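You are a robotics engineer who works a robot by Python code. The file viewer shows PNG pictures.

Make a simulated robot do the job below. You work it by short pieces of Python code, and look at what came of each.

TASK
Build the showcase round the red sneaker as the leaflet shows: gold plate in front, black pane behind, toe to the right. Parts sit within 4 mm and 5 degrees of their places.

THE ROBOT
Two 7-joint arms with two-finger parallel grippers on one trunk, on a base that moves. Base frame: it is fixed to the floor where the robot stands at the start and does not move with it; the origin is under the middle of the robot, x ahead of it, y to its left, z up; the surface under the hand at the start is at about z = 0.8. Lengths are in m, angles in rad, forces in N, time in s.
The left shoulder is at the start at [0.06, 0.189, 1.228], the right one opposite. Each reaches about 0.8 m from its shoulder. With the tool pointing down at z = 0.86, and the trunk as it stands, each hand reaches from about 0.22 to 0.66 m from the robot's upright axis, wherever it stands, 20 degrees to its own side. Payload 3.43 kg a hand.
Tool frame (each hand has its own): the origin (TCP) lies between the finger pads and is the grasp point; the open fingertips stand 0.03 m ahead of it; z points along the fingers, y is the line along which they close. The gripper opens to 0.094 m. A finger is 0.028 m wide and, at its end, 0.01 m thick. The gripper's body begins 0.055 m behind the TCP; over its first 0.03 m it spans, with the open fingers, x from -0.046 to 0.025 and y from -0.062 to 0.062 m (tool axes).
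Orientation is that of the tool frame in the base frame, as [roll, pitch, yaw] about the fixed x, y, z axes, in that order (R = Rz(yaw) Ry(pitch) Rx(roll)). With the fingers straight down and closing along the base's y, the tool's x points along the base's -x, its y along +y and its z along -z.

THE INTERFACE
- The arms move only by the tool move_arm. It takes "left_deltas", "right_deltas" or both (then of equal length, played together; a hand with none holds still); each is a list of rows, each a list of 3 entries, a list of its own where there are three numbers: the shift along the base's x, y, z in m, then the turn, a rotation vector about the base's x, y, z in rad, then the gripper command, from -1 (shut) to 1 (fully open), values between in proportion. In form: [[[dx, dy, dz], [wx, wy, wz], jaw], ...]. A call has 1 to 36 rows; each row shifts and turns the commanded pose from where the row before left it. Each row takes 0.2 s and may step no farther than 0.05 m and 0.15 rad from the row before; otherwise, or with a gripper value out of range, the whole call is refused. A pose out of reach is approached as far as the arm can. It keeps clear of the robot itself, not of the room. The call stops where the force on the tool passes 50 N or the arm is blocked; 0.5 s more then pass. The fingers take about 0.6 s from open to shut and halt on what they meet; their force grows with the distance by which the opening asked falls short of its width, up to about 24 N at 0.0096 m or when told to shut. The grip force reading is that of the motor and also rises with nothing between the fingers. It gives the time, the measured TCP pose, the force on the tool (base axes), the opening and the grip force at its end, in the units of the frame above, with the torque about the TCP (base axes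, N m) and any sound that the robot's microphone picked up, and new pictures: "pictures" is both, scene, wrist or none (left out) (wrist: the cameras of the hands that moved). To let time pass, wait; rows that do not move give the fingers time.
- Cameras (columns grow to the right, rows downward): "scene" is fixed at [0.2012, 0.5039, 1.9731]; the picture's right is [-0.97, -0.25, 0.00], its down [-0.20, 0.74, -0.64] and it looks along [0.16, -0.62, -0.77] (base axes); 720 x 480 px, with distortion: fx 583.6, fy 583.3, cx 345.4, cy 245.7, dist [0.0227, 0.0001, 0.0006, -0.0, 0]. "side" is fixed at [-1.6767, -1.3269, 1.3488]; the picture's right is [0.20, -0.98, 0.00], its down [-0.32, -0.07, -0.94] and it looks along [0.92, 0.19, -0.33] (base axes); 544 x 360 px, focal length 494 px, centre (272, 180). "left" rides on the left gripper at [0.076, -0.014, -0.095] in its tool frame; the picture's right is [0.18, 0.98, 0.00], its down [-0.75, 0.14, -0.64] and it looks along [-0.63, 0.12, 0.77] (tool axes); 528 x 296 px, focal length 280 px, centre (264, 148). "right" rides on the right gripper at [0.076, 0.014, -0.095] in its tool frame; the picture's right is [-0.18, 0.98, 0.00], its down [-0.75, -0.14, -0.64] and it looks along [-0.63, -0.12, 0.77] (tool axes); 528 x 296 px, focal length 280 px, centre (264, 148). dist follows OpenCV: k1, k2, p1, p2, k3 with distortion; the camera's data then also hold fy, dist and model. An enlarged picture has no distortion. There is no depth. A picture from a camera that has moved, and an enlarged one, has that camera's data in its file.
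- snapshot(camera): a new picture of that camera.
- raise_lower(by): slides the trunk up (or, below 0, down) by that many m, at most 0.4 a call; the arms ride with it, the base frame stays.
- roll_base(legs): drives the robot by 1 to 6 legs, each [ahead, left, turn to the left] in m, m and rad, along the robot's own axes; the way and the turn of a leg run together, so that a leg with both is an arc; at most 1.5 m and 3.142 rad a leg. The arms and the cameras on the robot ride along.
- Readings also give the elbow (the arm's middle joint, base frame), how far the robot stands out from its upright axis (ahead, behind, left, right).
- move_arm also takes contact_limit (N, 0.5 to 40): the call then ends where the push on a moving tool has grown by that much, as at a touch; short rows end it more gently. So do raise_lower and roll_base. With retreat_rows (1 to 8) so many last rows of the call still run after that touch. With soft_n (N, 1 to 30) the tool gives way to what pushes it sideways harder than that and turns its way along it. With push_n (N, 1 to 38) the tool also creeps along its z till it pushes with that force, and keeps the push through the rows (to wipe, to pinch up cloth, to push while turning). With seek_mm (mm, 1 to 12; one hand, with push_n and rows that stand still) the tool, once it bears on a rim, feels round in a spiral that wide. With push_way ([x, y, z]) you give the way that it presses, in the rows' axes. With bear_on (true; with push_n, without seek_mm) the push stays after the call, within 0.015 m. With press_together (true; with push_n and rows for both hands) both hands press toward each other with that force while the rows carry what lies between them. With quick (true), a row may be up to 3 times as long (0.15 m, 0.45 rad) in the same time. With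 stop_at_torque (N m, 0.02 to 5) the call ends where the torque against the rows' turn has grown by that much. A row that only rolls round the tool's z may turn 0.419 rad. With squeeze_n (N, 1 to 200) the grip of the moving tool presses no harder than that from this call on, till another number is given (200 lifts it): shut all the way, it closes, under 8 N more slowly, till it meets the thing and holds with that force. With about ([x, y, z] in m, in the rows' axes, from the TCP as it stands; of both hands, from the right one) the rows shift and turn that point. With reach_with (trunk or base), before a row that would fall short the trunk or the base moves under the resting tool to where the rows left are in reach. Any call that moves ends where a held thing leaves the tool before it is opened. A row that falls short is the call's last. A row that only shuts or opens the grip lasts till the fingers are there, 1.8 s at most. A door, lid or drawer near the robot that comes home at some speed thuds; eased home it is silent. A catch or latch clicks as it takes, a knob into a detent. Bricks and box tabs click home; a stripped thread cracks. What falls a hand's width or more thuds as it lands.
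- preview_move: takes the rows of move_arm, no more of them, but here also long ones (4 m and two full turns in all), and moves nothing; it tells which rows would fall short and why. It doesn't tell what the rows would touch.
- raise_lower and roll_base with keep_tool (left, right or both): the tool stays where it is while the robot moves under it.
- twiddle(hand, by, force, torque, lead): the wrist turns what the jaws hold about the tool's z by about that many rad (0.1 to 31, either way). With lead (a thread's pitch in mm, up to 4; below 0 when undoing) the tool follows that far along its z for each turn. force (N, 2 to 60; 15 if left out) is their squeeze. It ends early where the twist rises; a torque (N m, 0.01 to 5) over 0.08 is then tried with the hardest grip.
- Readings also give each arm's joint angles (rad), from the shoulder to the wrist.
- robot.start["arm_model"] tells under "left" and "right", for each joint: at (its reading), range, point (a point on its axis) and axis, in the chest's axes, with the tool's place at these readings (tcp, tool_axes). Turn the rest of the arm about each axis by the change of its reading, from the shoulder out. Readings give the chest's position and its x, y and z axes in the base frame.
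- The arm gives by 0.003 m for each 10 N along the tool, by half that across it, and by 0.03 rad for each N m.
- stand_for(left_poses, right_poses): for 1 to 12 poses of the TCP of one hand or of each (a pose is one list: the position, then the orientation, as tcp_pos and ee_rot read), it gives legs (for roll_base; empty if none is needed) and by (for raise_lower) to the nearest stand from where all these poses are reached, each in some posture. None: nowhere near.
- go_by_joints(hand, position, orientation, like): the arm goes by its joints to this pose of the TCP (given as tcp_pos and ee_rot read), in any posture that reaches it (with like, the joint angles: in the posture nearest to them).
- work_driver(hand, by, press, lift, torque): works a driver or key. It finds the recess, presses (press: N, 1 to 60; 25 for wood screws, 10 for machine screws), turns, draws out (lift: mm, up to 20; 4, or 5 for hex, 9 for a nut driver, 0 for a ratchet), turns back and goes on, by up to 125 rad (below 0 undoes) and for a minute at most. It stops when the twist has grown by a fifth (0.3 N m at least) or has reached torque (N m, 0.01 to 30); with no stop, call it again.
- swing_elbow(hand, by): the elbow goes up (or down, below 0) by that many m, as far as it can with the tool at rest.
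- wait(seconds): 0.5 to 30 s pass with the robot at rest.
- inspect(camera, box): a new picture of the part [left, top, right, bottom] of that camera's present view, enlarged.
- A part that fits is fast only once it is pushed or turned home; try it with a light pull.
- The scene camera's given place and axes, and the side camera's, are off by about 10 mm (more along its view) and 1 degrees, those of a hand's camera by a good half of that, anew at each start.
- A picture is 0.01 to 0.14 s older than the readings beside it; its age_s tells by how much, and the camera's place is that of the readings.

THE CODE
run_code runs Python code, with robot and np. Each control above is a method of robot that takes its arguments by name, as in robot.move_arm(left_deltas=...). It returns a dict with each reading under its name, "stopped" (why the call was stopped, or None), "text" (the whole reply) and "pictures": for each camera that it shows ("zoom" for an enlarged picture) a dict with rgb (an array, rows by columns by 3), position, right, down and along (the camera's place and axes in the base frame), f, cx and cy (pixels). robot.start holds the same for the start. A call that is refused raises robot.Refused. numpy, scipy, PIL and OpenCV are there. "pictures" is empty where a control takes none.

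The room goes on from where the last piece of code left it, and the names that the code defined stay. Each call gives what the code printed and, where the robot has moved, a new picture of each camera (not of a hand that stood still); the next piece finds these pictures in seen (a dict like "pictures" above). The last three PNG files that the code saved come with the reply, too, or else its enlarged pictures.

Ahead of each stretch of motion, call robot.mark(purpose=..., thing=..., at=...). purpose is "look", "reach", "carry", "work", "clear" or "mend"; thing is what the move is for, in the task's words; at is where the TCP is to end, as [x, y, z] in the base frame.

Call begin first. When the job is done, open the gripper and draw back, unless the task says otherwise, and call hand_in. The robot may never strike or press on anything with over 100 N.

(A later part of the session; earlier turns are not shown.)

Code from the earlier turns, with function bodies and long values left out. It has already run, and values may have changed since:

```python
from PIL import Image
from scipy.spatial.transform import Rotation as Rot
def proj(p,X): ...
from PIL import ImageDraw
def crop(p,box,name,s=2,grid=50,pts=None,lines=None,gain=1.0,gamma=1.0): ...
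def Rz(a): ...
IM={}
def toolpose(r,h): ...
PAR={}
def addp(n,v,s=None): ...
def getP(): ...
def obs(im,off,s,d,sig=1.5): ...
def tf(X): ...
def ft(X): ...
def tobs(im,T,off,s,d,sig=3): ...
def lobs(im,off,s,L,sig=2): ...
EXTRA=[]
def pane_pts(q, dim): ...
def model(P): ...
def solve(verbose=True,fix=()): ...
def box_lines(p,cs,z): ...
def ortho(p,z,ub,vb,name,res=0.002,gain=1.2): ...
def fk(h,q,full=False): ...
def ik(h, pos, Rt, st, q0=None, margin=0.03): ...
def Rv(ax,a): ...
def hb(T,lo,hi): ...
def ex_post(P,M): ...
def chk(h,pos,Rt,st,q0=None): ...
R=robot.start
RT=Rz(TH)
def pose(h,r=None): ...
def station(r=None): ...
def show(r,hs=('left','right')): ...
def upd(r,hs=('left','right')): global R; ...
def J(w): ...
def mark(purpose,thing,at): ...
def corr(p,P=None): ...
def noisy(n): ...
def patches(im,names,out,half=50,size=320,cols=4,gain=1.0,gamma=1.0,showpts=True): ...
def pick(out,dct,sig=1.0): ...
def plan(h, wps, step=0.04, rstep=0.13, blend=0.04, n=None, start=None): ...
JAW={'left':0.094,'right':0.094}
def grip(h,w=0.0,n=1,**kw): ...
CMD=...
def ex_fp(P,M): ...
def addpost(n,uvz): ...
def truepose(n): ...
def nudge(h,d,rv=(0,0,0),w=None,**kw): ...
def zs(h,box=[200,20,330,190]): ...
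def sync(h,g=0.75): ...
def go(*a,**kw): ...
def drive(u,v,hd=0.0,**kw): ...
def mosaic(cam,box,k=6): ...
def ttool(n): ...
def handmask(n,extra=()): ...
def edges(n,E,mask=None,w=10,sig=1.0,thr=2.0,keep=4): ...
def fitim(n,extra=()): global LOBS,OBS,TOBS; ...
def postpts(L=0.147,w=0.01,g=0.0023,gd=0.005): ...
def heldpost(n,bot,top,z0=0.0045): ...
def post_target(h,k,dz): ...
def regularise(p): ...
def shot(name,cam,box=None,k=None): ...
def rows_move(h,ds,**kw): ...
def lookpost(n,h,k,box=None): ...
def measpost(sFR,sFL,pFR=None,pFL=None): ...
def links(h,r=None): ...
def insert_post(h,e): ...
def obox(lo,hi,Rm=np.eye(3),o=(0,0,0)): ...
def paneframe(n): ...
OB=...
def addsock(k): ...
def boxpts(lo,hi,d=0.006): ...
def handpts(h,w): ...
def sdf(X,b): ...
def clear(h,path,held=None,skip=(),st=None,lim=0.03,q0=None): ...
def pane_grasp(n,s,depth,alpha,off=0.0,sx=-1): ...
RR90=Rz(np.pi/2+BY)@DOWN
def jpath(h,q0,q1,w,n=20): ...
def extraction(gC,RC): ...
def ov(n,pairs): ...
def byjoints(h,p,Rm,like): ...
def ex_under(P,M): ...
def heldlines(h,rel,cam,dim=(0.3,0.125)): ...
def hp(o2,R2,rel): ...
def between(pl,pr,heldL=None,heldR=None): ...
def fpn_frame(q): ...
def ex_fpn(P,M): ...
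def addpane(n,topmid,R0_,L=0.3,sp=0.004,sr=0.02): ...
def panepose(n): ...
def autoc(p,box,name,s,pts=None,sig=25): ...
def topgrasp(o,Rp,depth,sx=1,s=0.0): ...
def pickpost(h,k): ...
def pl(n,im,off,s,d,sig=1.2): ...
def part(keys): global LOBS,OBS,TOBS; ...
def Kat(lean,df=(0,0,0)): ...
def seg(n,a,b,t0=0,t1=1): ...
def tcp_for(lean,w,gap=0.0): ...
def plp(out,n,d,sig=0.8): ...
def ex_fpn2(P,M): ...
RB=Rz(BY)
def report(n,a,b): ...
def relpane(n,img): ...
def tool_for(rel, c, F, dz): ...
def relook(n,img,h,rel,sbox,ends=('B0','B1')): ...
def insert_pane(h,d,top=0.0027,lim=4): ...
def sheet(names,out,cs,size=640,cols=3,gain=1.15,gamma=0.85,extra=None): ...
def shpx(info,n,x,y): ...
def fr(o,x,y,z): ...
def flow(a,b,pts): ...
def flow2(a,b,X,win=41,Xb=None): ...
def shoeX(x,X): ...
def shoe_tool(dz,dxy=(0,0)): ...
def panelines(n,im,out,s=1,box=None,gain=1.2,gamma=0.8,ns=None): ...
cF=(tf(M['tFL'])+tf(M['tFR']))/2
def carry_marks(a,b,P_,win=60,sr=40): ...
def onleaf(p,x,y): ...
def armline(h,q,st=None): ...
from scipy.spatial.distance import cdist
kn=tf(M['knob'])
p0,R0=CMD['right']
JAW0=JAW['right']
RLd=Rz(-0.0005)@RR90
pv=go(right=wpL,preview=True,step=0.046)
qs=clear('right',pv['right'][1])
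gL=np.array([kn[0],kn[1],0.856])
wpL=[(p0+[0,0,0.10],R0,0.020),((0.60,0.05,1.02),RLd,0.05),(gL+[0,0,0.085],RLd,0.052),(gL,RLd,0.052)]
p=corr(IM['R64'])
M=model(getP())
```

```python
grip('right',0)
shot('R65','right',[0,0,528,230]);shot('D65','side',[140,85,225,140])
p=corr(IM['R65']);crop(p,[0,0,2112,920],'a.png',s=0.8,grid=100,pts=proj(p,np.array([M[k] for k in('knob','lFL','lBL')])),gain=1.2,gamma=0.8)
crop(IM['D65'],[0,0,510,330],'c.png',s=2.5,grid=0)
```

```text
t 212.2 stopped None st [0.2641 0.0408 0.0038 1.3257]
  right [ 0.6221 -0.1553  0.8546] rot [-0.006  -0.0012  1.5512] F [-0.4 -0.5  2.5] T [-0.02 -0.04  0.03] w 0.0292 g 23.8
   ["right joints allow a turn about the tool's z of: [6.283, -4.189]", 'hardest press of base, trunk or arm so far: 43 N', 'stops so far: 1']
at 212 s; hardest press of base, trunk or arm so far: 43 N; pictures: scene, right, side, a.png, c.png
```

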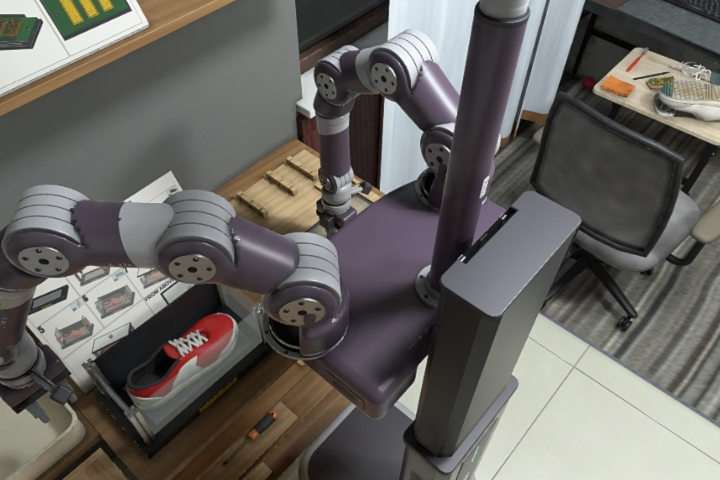

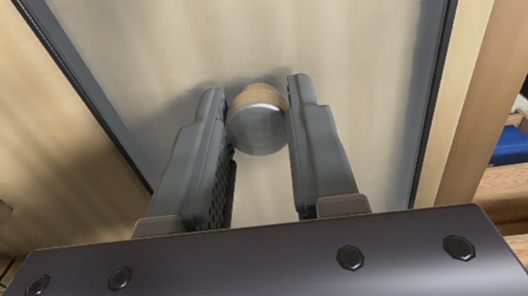

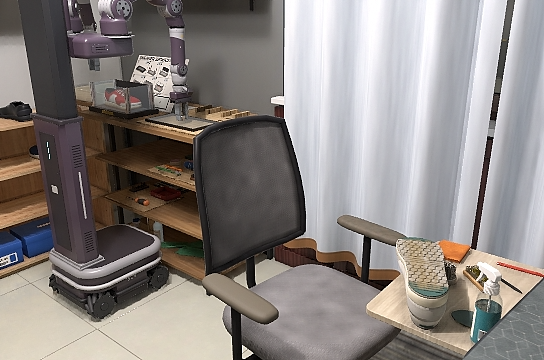

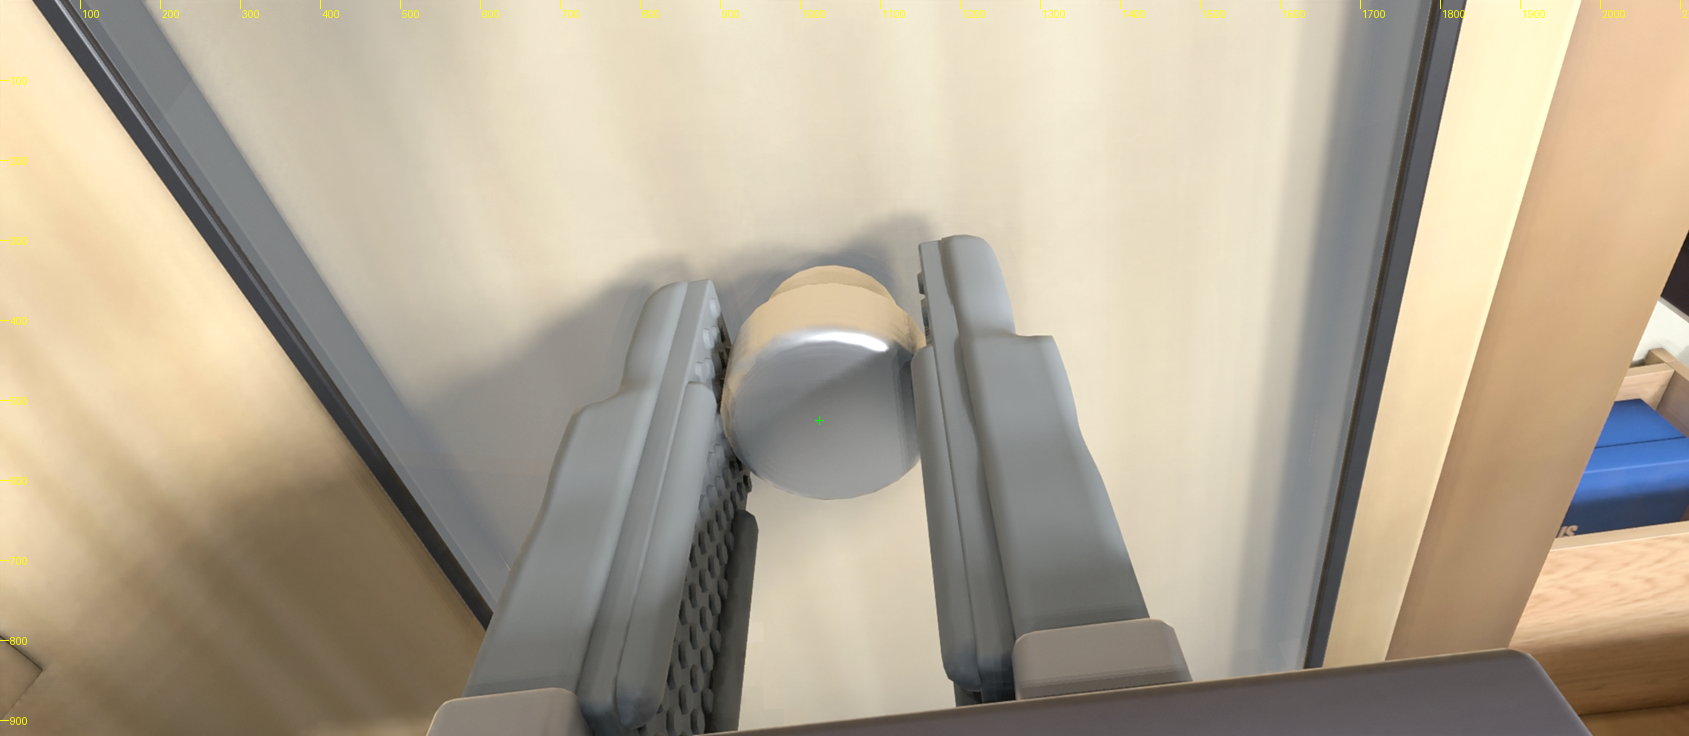

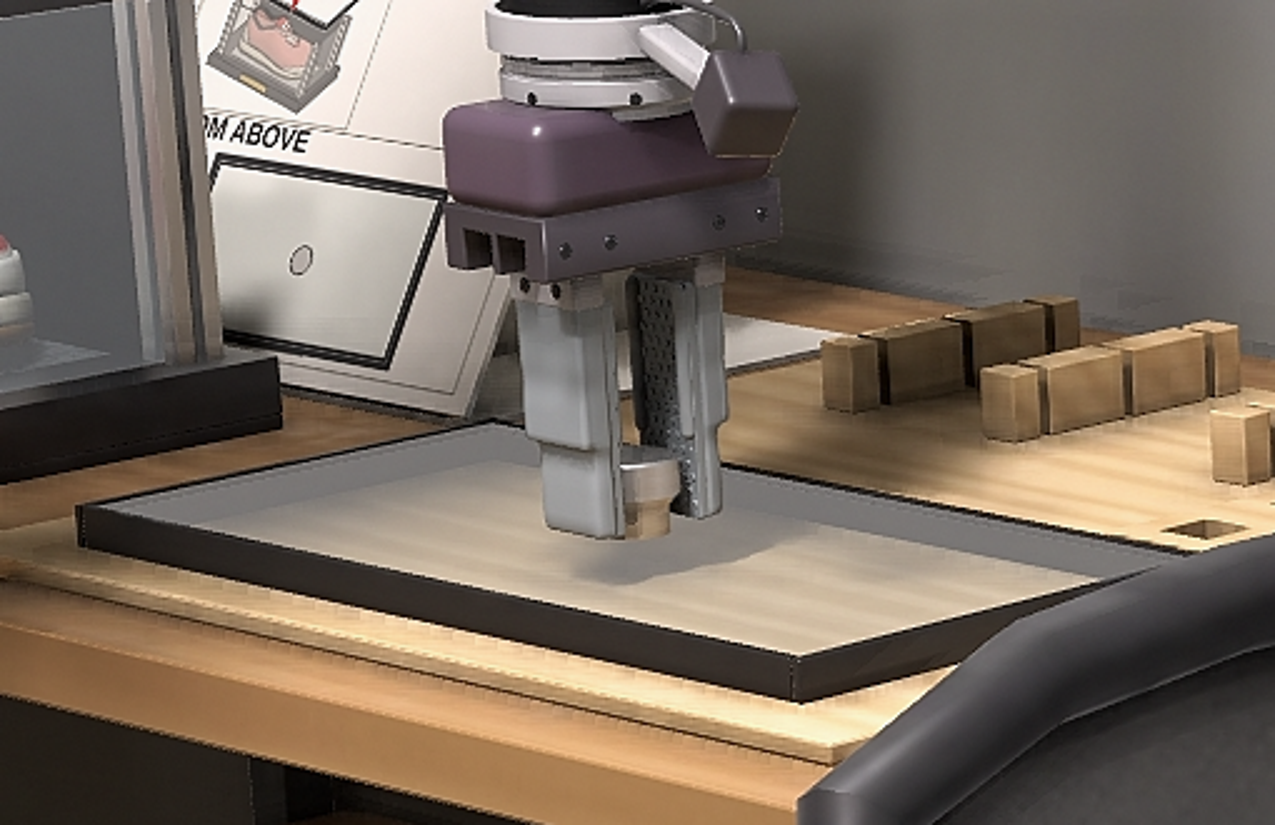

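```python
LIDS={}
def ex_lid(P,M):
    a,b=P['ldim'][:2]
    for n,R0_ in LIDS.items():
        o,Rm=fpn_frame(P['fpn_'+n]);Rm=RT@Rm@R0_;o=RT@o
        for k,(su,sv) in {'FL':(-1,1),'FR':(-1,-1),'BL':(1,1),'BR':(1,-1)}.items():
            M[n+'T'+k]=o+Rm@np.array([su*a,sv*b,0]);M[n+'B'+k]=o+Rm@np.array([su*a,sv*b,-0.015]);M[n+'I'+k]=o+Rm@np.array([su*(a-0.003),sv*(b-0.003),0])
        M[n+'K']=o+Rm@np.array([0,0,0.024])
EXTRA.append(ex_lid)
def addlid(n,o,R0_,sp=0.002,sr=0.01): LIDS[n]=R0_;addp('fpn_'+n,list(o)+[0,0,0],[sp]*3+[sr]*3)
def lidpose(n): o,Rm=fpn_frame(PAR['fpn_'+n][0]);return o,Rm@LIDS[n]
def lidrel(n,img):
    tp,tR=truepose(img);o,Rm=lidpose(n);return tR.T@(o-tp),tR.T@Rm
M=model(getP());PT={k:tf(M['t'+k]) for k in('FL','FR','BL','BR')};PC=np.mean(list(PT.values()),0)
ev=(PT['FL']+PT['BL']-PT['FR']-PT['BR']);PY=np.arctan2(-ev[0],ev[1]);RP=Rz(PY);print(PC,PY)
def lidreport(n):
    M=model(getP());o,Rm=lidpose(n);print('centre off mm',(RP.T@(o-PC)*1000).round(1),'turn needed',Rot.from_matrix(RP@Rm.T).as_rotvec().round(4))
    for k,(su,sv) in {'FL':(-1,1),'FR':(-1,-1),'BL':(1,1),'BR':(1,-1)}.items():
        d=RP.T@(tf(M[n+'B'+k])-PT[k]);print('  ',k,'play u,v mm %.1f %.1f'%((su*d[0]-0.013)*1000,(sv*d[1]-0.013)*1000),'rim over post %.1f'%(d[2]*1000))
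    return o,Rm
addlid('Y0',(0.6228,-0.1551,0.821),Rz(0.009),sp=0.001,sr=0.004)
pl('Y0','R65',(0,0),0.8,{'TBR-TBL':[(33,0),(250,300),(487,628)],'TFR-TFL':[(1467,0),(1395,335),(1324,666)]},sig=2)
obs('R65',(0,0),0.8,{'Y0K':(829,420)},sig=3)
pl('Y0','D65',(0,0),2.5,{'BFL-BFR':[(100,551),(450,628),(780,699)],'BFR-BBR':[(810,700),(950,668)],'TFL-BFL':[(76,510),(79,545)],'TBL-TBR':[(760,468),(1170,546)],'TFL-TBL':[(100,500),(470,424)]},sig=0.8)
part(['fpn_Y0','n_R65']);relY=lidrel('Y0','R65');print(relY[0],Rot.from_matrix(relY[1]@RR90).as_rotvec())
def lid_tool(rel,dz):
    Rt=RP@rel[1].T;return PC+[0,0,0.015+dz]-Rt@rel[0],Rt
ptY,RtY=lid_tool(relY,0.010);print(ptY,Rot.from_matrix(RtY@RR90.T).as_rotvec())
heldY=boxpts((-0.0865,-0.1695,-0.015),(0.0865,0.1695,0),0.008)@relY[1].T+relY[0]
p0,R0=CMD['right'];OB.pop('lid',None);OB.pop('knob',None)
wp=[(p0+[0,0,0.04],R0,None),(p0+[0,0.03,0.185],R0,None),(ptY+[0,0,0.028],RtY,None),(ptY,RtY,None)]
pv=go(right=wp,preview=True,step=0.036)
qs=clear('right',pv['right'][1],heldY,lim=0.04);print(np.array(qs).round(2))
lp,lR=pose('left');print('to left hand',cdist(lp+handpts('left',0.04)@lR.T,ptY+heldY@RtY.T).min())
```

```text
[0.6236 0.3178 0.9512] -0.009813252706735259
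n_R65 [ 0.0003 -0.0001  0.0001 -0.      0.0001 -0.0001] +- [0.0004 0.0004 0.0003 0.001  0.001  0.001 ]
fpn_Y0 [ 0.6225 -0.1556  0.8218 -0.0025  0.0044 -0.0004] +- [0.0004 0.0005 0.0002 0.0014 0.0022 0.002 ]
rms 0.5682112931697527 []
[0.0005 0.     0.0329] [-0.0076  0.0011 -0.0173]
[0.6234 0.3183 1.0091] [ 0.0009 -0.0076 -0.0271]
20 every row is in reach
right ik err 0.0 mm q end [-1.    1.34  0.09  0.79 -0.01  0.92 -0.53] {'held/postBR': (9, 19), 'held/postFR': (9, 19), 'held/postBL': (9, 19), 'held/postFL': (9, 19), 'held/black': (10, 19), 'held/endR': (10, 19), 'held/front': (10, 19), 'held/endL': (10, 19), 'held/holder': (13, 0), 'held/board': (20, 0), 'held/table': (26, 0), 'hand/board': (38, 0)}
[[ 0.03  0.91  0.92  1.34  0.04 -0.03 -1.63]
 [ 0.02  0.82  0.85  1.5   0.04 -0.03 -1.62]
 [-0.    0.73  0.78  1.64  0.09 -0.01 -1.64]
 [-0.03  0.61  0.79  1.71 -0.04  0.04 -1.49]
 [-0.05  0.53  0.71  1.81 -0.02  0.08 -1.49]
 [-0.11  0.48  0.67  1.87 -0.01  0.12 -1.44]
 [-0.2   0.47  0.65  1.87 -0.01  0.15 -1.34]
 [-0.31  0.48  0.64  1.84 -0.01  0.17 -1.23]
 [-0.41  0.51  0.62  1.8  -0.01  0.21 -1.13]
 [-0.5   0.54  0.6   1.75 -0.01  0.25 -1.04]
 [-0.59  0.58  0.57  1.69 -0.01  0.3  -0.95]
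 [-0.66  0.63  0.54  1.61 -0.01  0.35 -0.87]
 [-0.73  0.68  0.51  1.53 -0.01  0.42 -0.8 ]
 [-0.79  0.75  0.46  1.44 -0.01  0.48 -0.74]
 [-0.84  0.82  0.42  1.34 -0.01  0.56 -0.69]
 [-0.89  0.91  0.36  1.22 -0.01  0.64 -0.64]
 [-0.94  1.02  0.29  1.09 -0.01  0.74 -0.59]
 [-0.97  1.15  0.2   0.94 -0.01  0.85 -0.55]
 [-1.    1.3   0.1   0.82 -0.01  0.93 -0.53]
 [-1.    1.34  0.09  0.79 -0.01  0.92 -0.53]]
to left hand 0.044062018910306776
at 212 s; hardest press of base, trunk or arm so far: 43 N; pictures: scene, side
```

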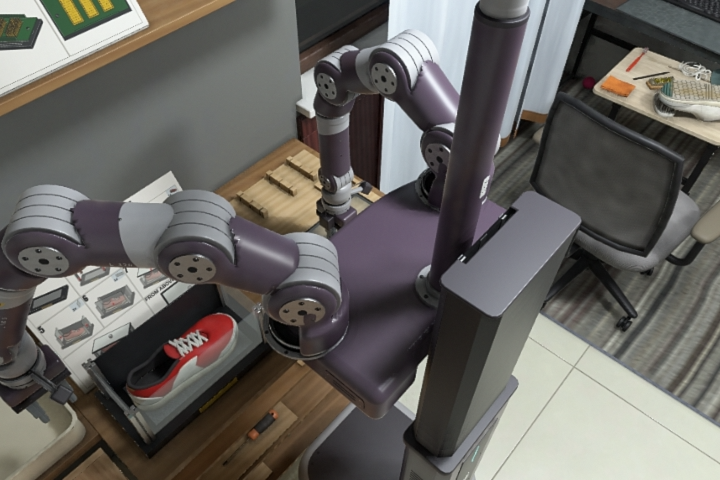

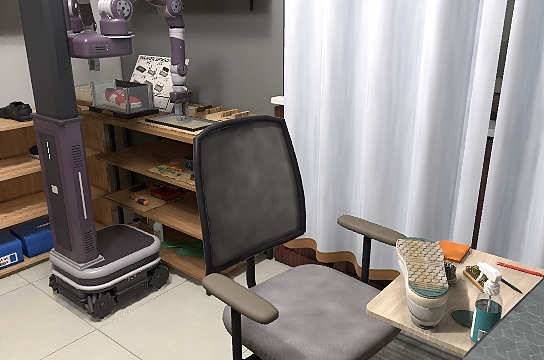

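```python
mark('carry','lid',ptY-[0,0,0.022])
nudge('right',[0,0,0.05],step=0.025,hold=1)
shot('R66','right',[0,0,528,230]);shot('D66','side',[140,80,225,135])
tp,tR=truepose('R66');addlid('Y1',tp+tR@relY[0],tR@relY[1])
def lidlines(n,im,out,s=1,box=None,gain=1.1,gamma=0.85):
    p=corr(IM[im]);M=model(getP());P_=[]
    for lv in 'TB':
        X_=np.array([M[n+lv+k] for k in('FL','FR','BR','BL')])
        for i in range(4):
            Z_=np.linspace(X_[i],X_[(i+1)%4],13);Z_=Z_[(Z_-p['position'])@p['along']>0.03];P_+=list(proj(p,Z_)) if len(Z_) else []
    H_,W_=p['rgb'].shape[:2];box=box or [0,0,W_,H_];crop(p,box,out,s=s,grid=0,gain=gain,gamma=gamma)
    im_=Image.open(out);d=ImageDraw.Draw(im_)
    for u,v in P_:
        x,y=(u-box[0])*s,(v-box[1])*s;d.ellipse([x-1,y-1,x+1,y+1],fill=(0,255,0))
    im_.save(out)
lidlines('Y1','R66','a.png',s=0.8);lidlines('Y1','D66','c.png',s=2.5);print(R['right_joint angles'])
```

```text
t 214.1 stopped None st [0.2644 0.0408 0.0039 1.3259]
  right [ 0.6232 -0.1561  0.9051] rot [-0.0036 -0.0004  1.5532] F [ 0.4 -0.2 -3.7] T [ 0.    0.   -0.01] w 0.0292 g 24.2
   ["right joints allow a turn about the tool's z of: [6.283, -4.189]", 'hardest press of base, trunk or arm so far: 43 N', 'stops so far: 1']
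   err right [ 1.  -0.8 -0.1] [-0.0002  0.0014 -0.0046]
[0.026, 0.672, 1.141, 1.258, -0.024, 0.066, -1.55]
at 214 s; hardest press of base, trunk or arm so far: 43 N; pictures: scene, right, side, a.png, c.png
```

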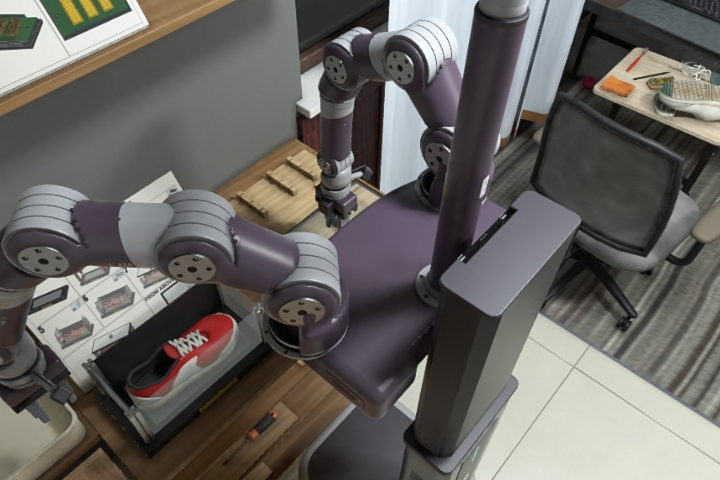

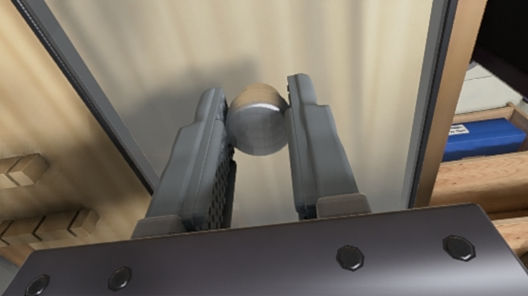

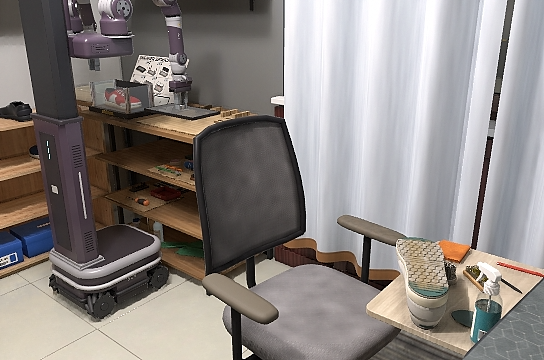

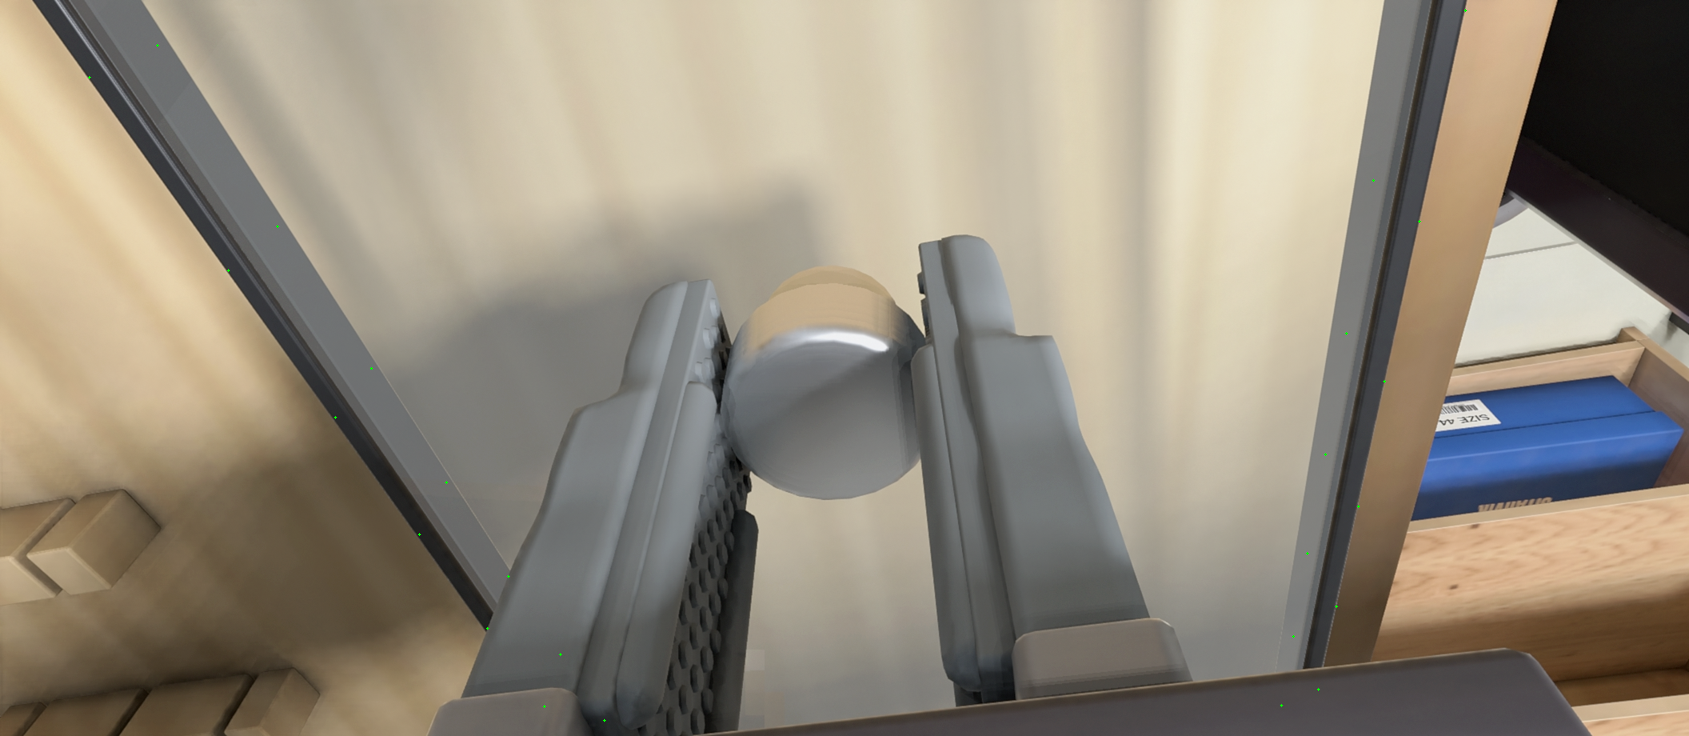

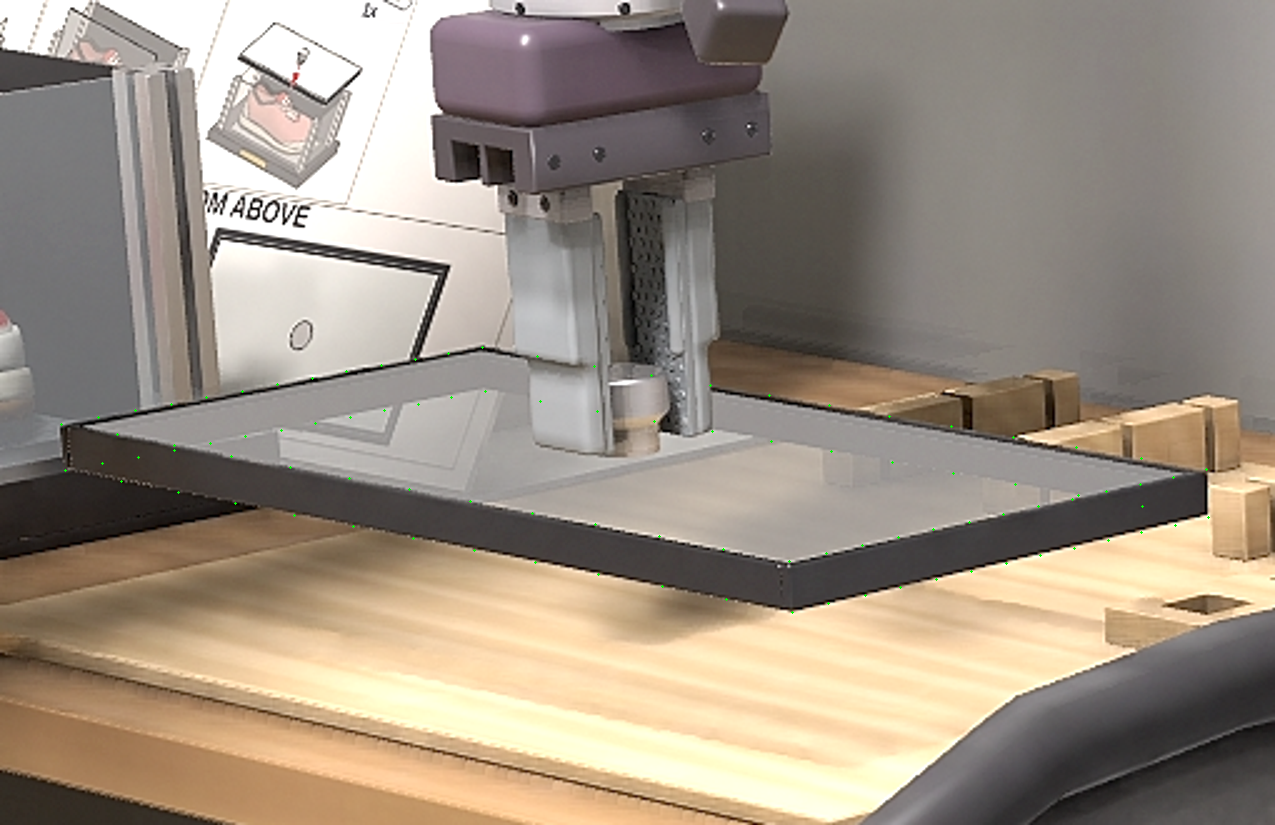

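```python
p0,R0=CMD['right']
wp=[(np.array([p0[0],p0[1]+0.03,1.045]),R0,None),(ptY+[0,0,0.03],RtY,None),(ptY,RtY,None)]
pa=plan('right',wp,0.034,start=CMD['right'])[1];qs=clear('right',pa,heldY,lim=0.04)
print([round(min(float(sdf(p_+heldY@R_.T,OB[k]).min()) for k in('postFR','postBR','postFL','postBL','endR','leaflet'))*1000) for p_,R_,w_ in pa])
go(right=wp,step=0.034)
shot('R67','right',[0,0,528,260]);shot('S67','scene',[65,235,290,440]);shot('D67','side',[80,55,165,120]);shot('L67','left',[0,0,264,230])
tp,tR=truepose('R67');addlid('Y2',tp+tR@relY[0],tR@relY[1],sp=0.002,sr=0.005);lidreport('Y2');print(R['right_joint angles'])
lidlines('Y2','R67','a.png',s=0.8);lidlines('Y2','S67','b.png',s=1.1,gain=1.2,gamma=0.75);lidlines('Y2','D67','c.png',s=2.6)
```

```text
right ik err 0.0 mm q end [-1.    1.29  0.24  0.66 -0.01  0.95 -0.53] {'held/postBR': (9, 19), 'held/postFR': (9, 19), 'held/postBL': (9, 19), 'held/postFL': (9, 19), 'held/black': (10, 19), 'held/endR': (10, 19), 'held/endL': (10, 19), 'held/front': (10, 19)}
[99, 107, 117, 114, 103, 83, 58, 43, 43, 42, 42, 42, 41, 41, 41, 40, 40, 39, 24, 9]
t 219.3 stopped None st [0.2645 0.0435 0.0039 1.325 ]
  right [0.625  0.3188 1.0096] rot [-0.0029 -0.0059  1.5382] F [ 0.2  0.3 -2.5] T [ 0.03 -0.01  0.  ] w 0.0292 g 24.3
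   ["right joints allow a turn about the tool's z of: [3.491, -2.443]", 'hardest press of base, trunk or arm so far: 43 N', 'stops so far: 1']
   err right [1.6 0.5 0.5] [0.001  0.0019 0.0042]
centre off mm [ 1.1  1.  25.8] turn needed [-0.0016 -0.003  -0.0029]
   FL play u,v mm 1.0 2.4 rim over post 11.5
   FR play u,v mm -0.0 0.5 rim over post 10.6
   BL play u,v mm 2.0 2.5 rim over post 11.1
   BR play u,v mm 3.0 0.1 rim over post 10.0
[-0.995, 1.283, 0.22, 0.696, -0.003, 0.935, -0.536]
at 219 s; hardest press of base, trunk or arm so far: 43 N; pictures: scene, right, side, a.png, b.png, c.png
```

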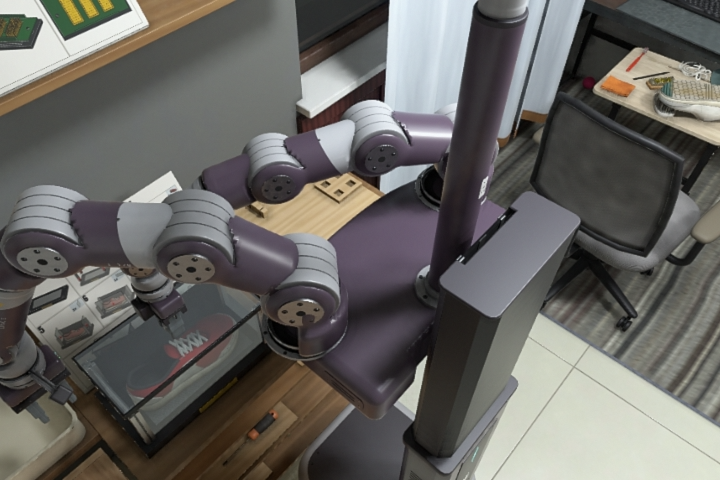

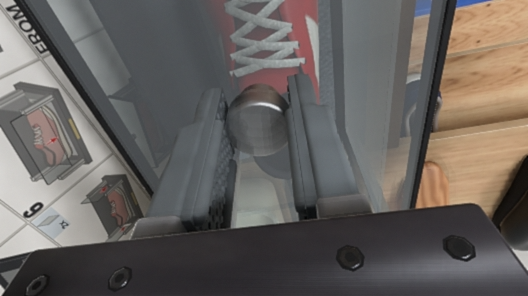

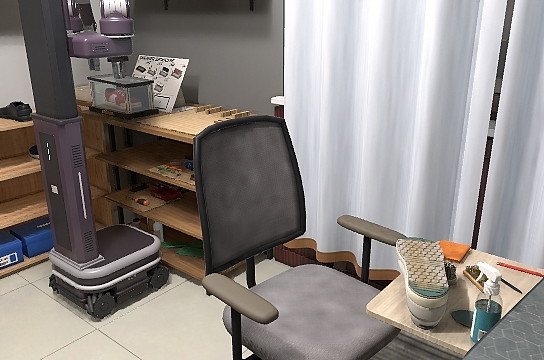

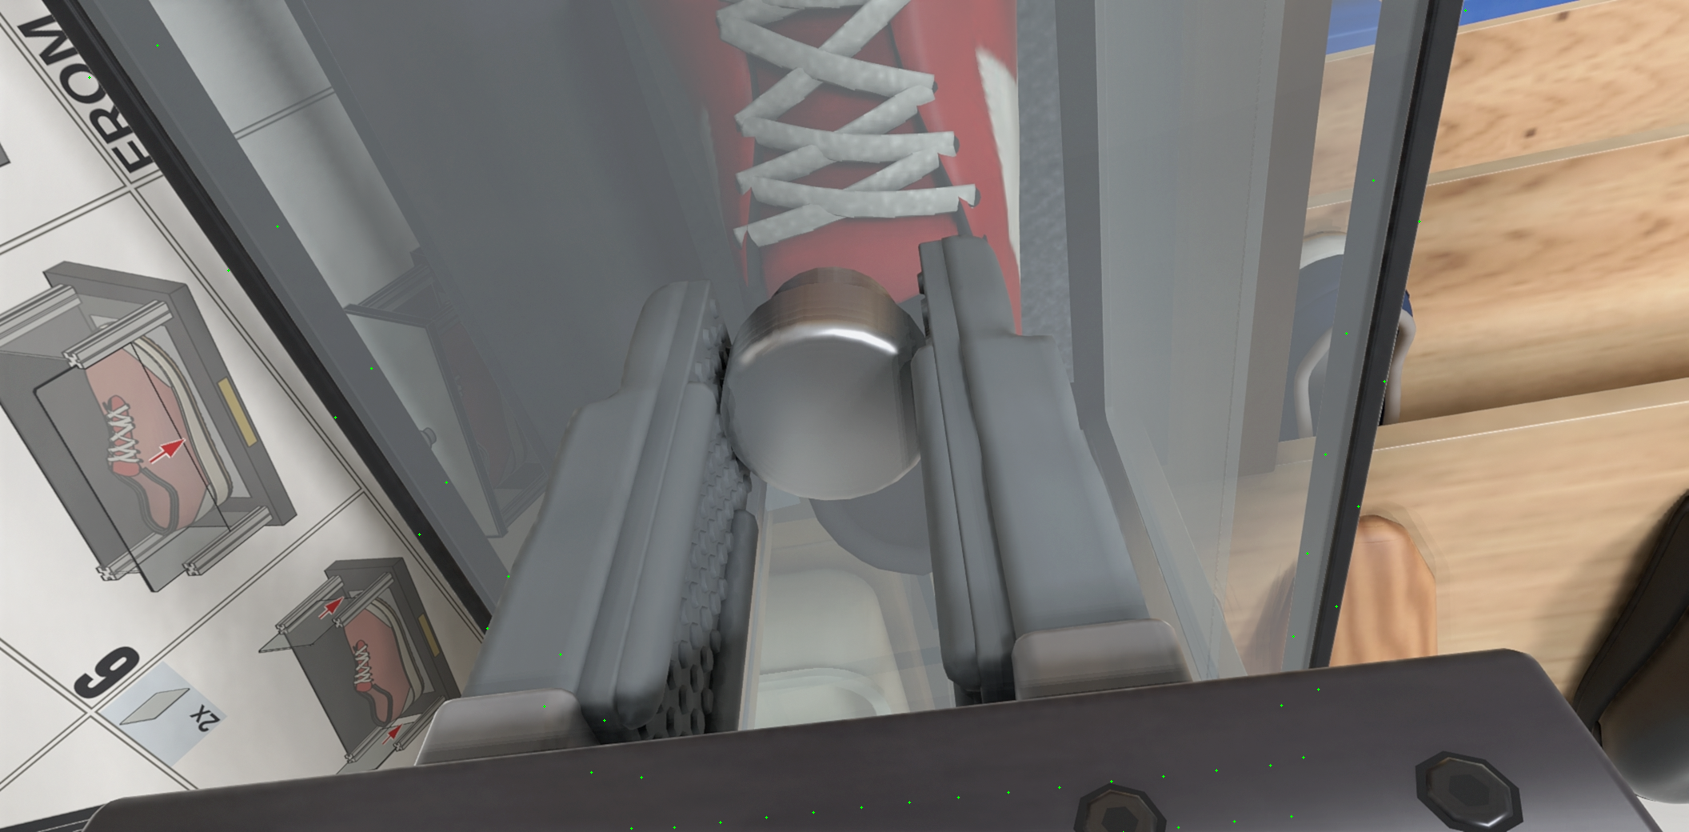

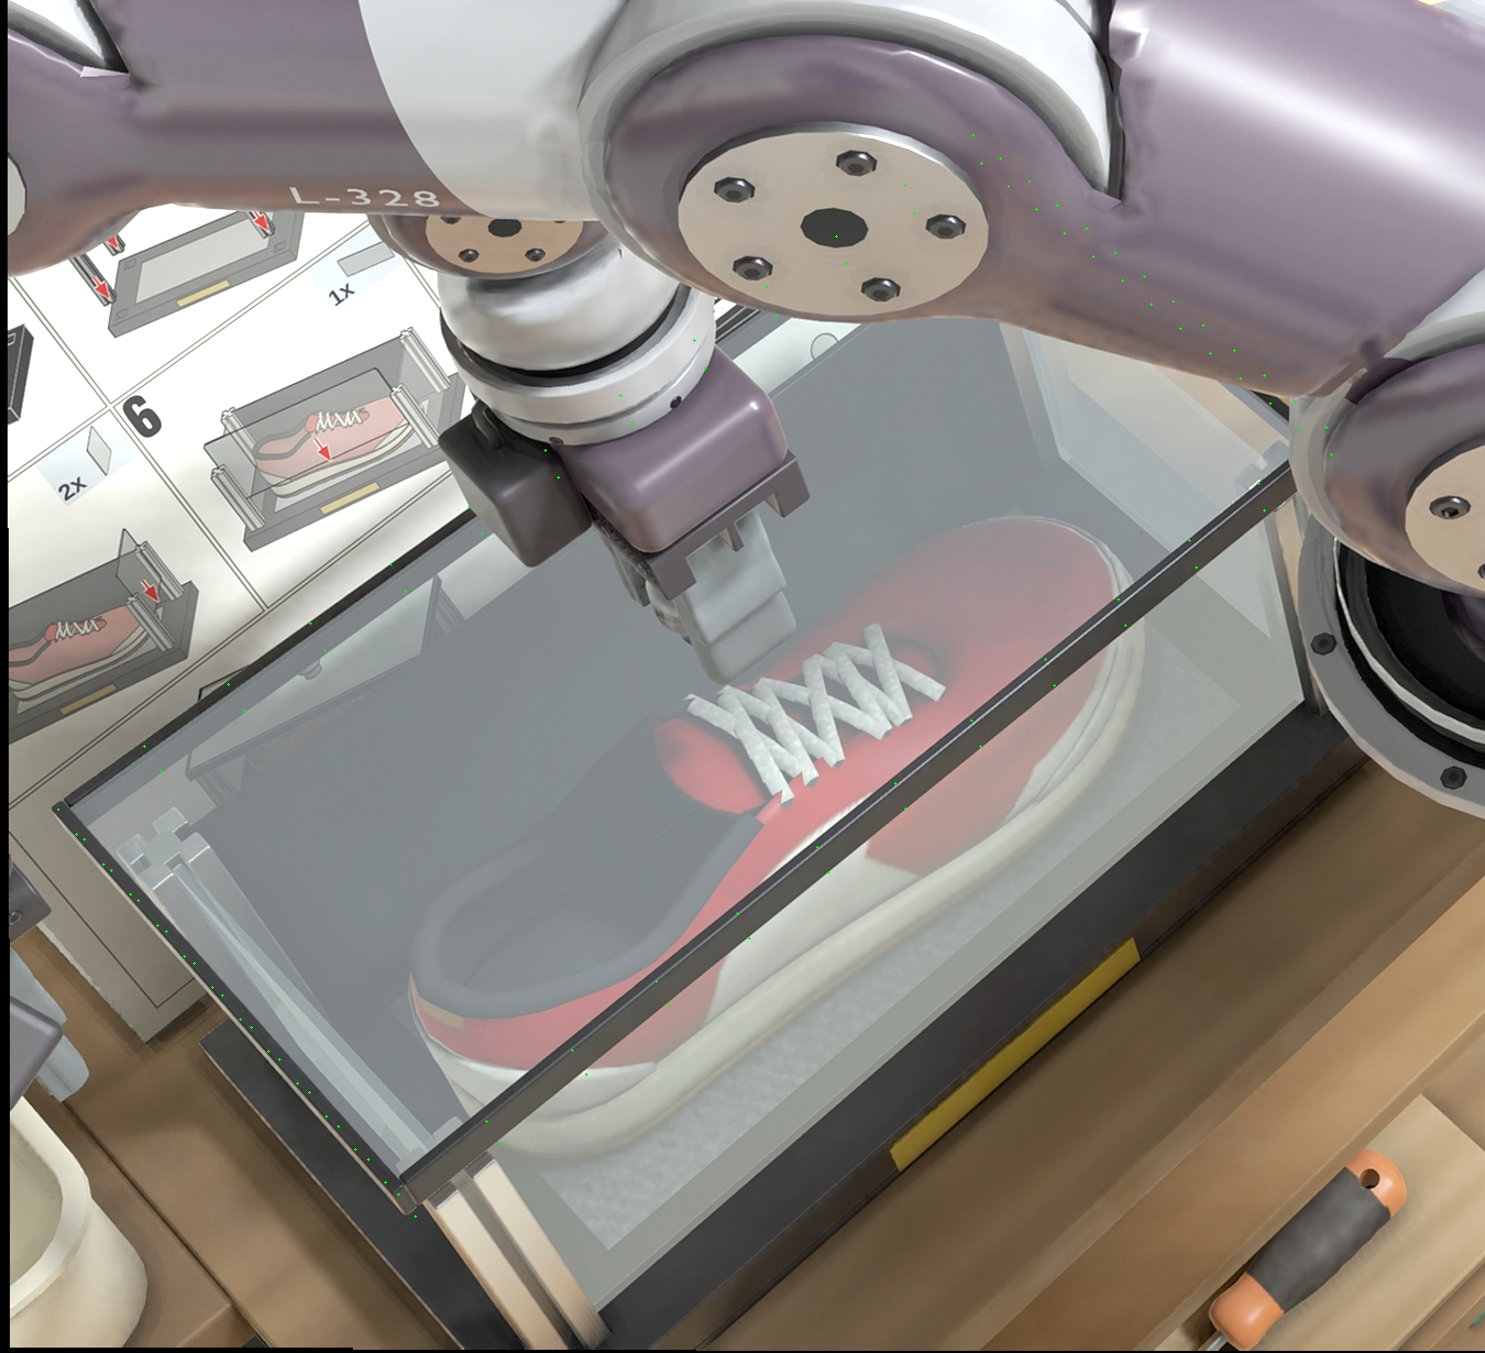

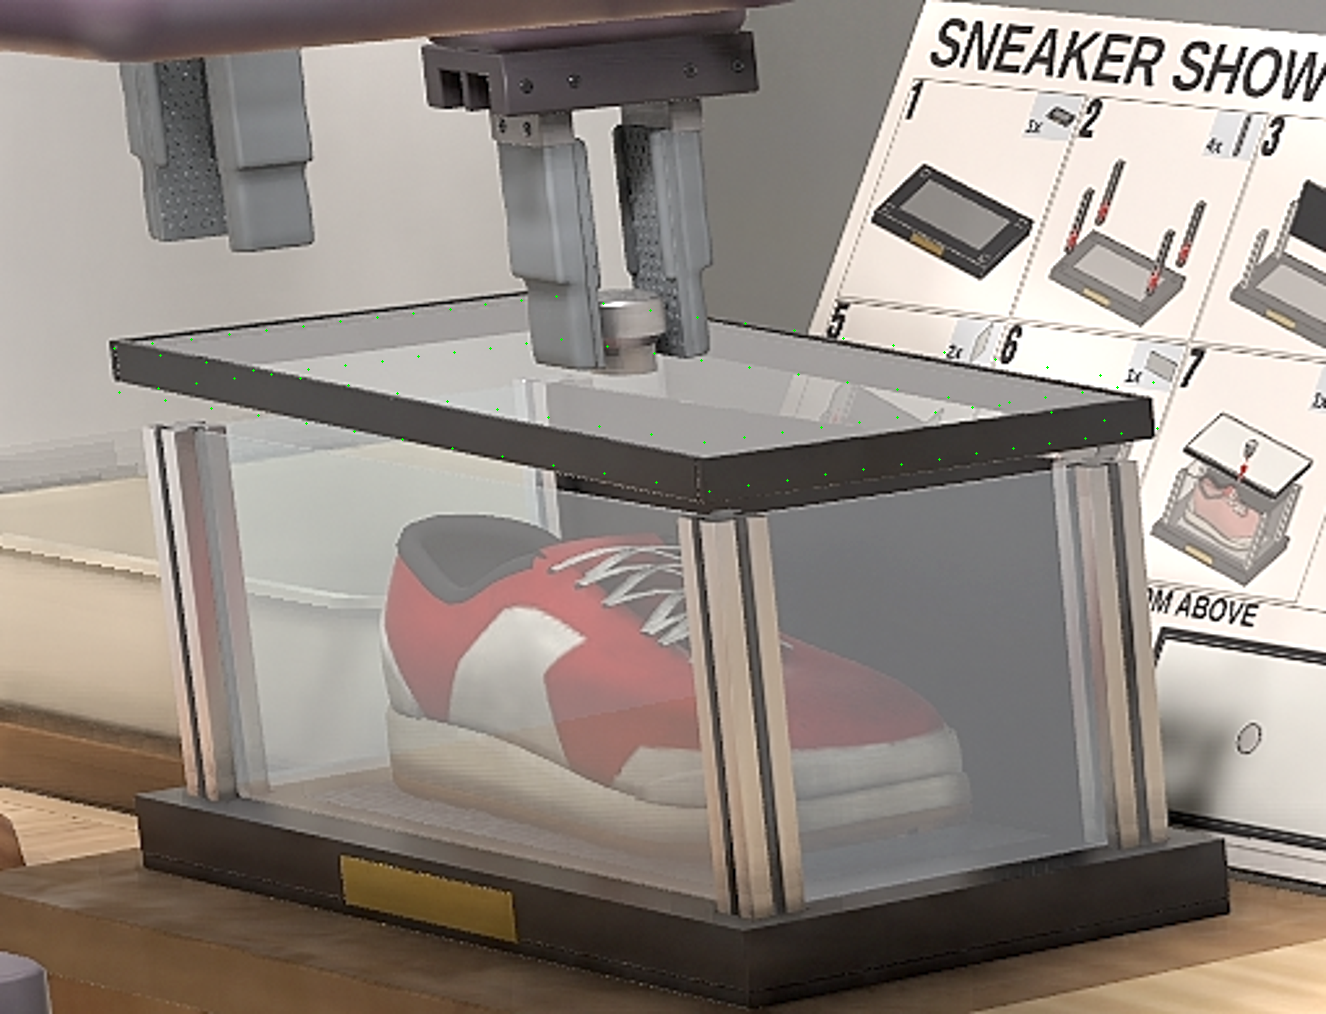

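```python
addlid('Y2',tp+tR@relY[0],Rv('x',0.028)@tR@relY[1] if False else Rot.from_rotvec([0.028,0,0]).as_matrix()@tR@relY[1],sp=0.002,sr=0.02)
patches('S67',['Y2TFL','Y2TBL','tFR'],'c1.png',half=60,size=600,cols=3,gain=1.5,gamma=0.7,showpts=False)
patches('D67',['Y2BFL','Y2BFR','Y2BBR'],'c2.png',half=40,size=600,cols=3,gain=1.3,gamma=0.75,showpts=False)
crop(corr(IM['L67']),[0,0,1056,920],'a.png',s=1.1,grid=100,gain=1.3,gamma=0.7)
```

```text
at 219 s; hardest press of base, trunk or arm so far: 43 N; pictures: c1.png, c2.png, a.png
```

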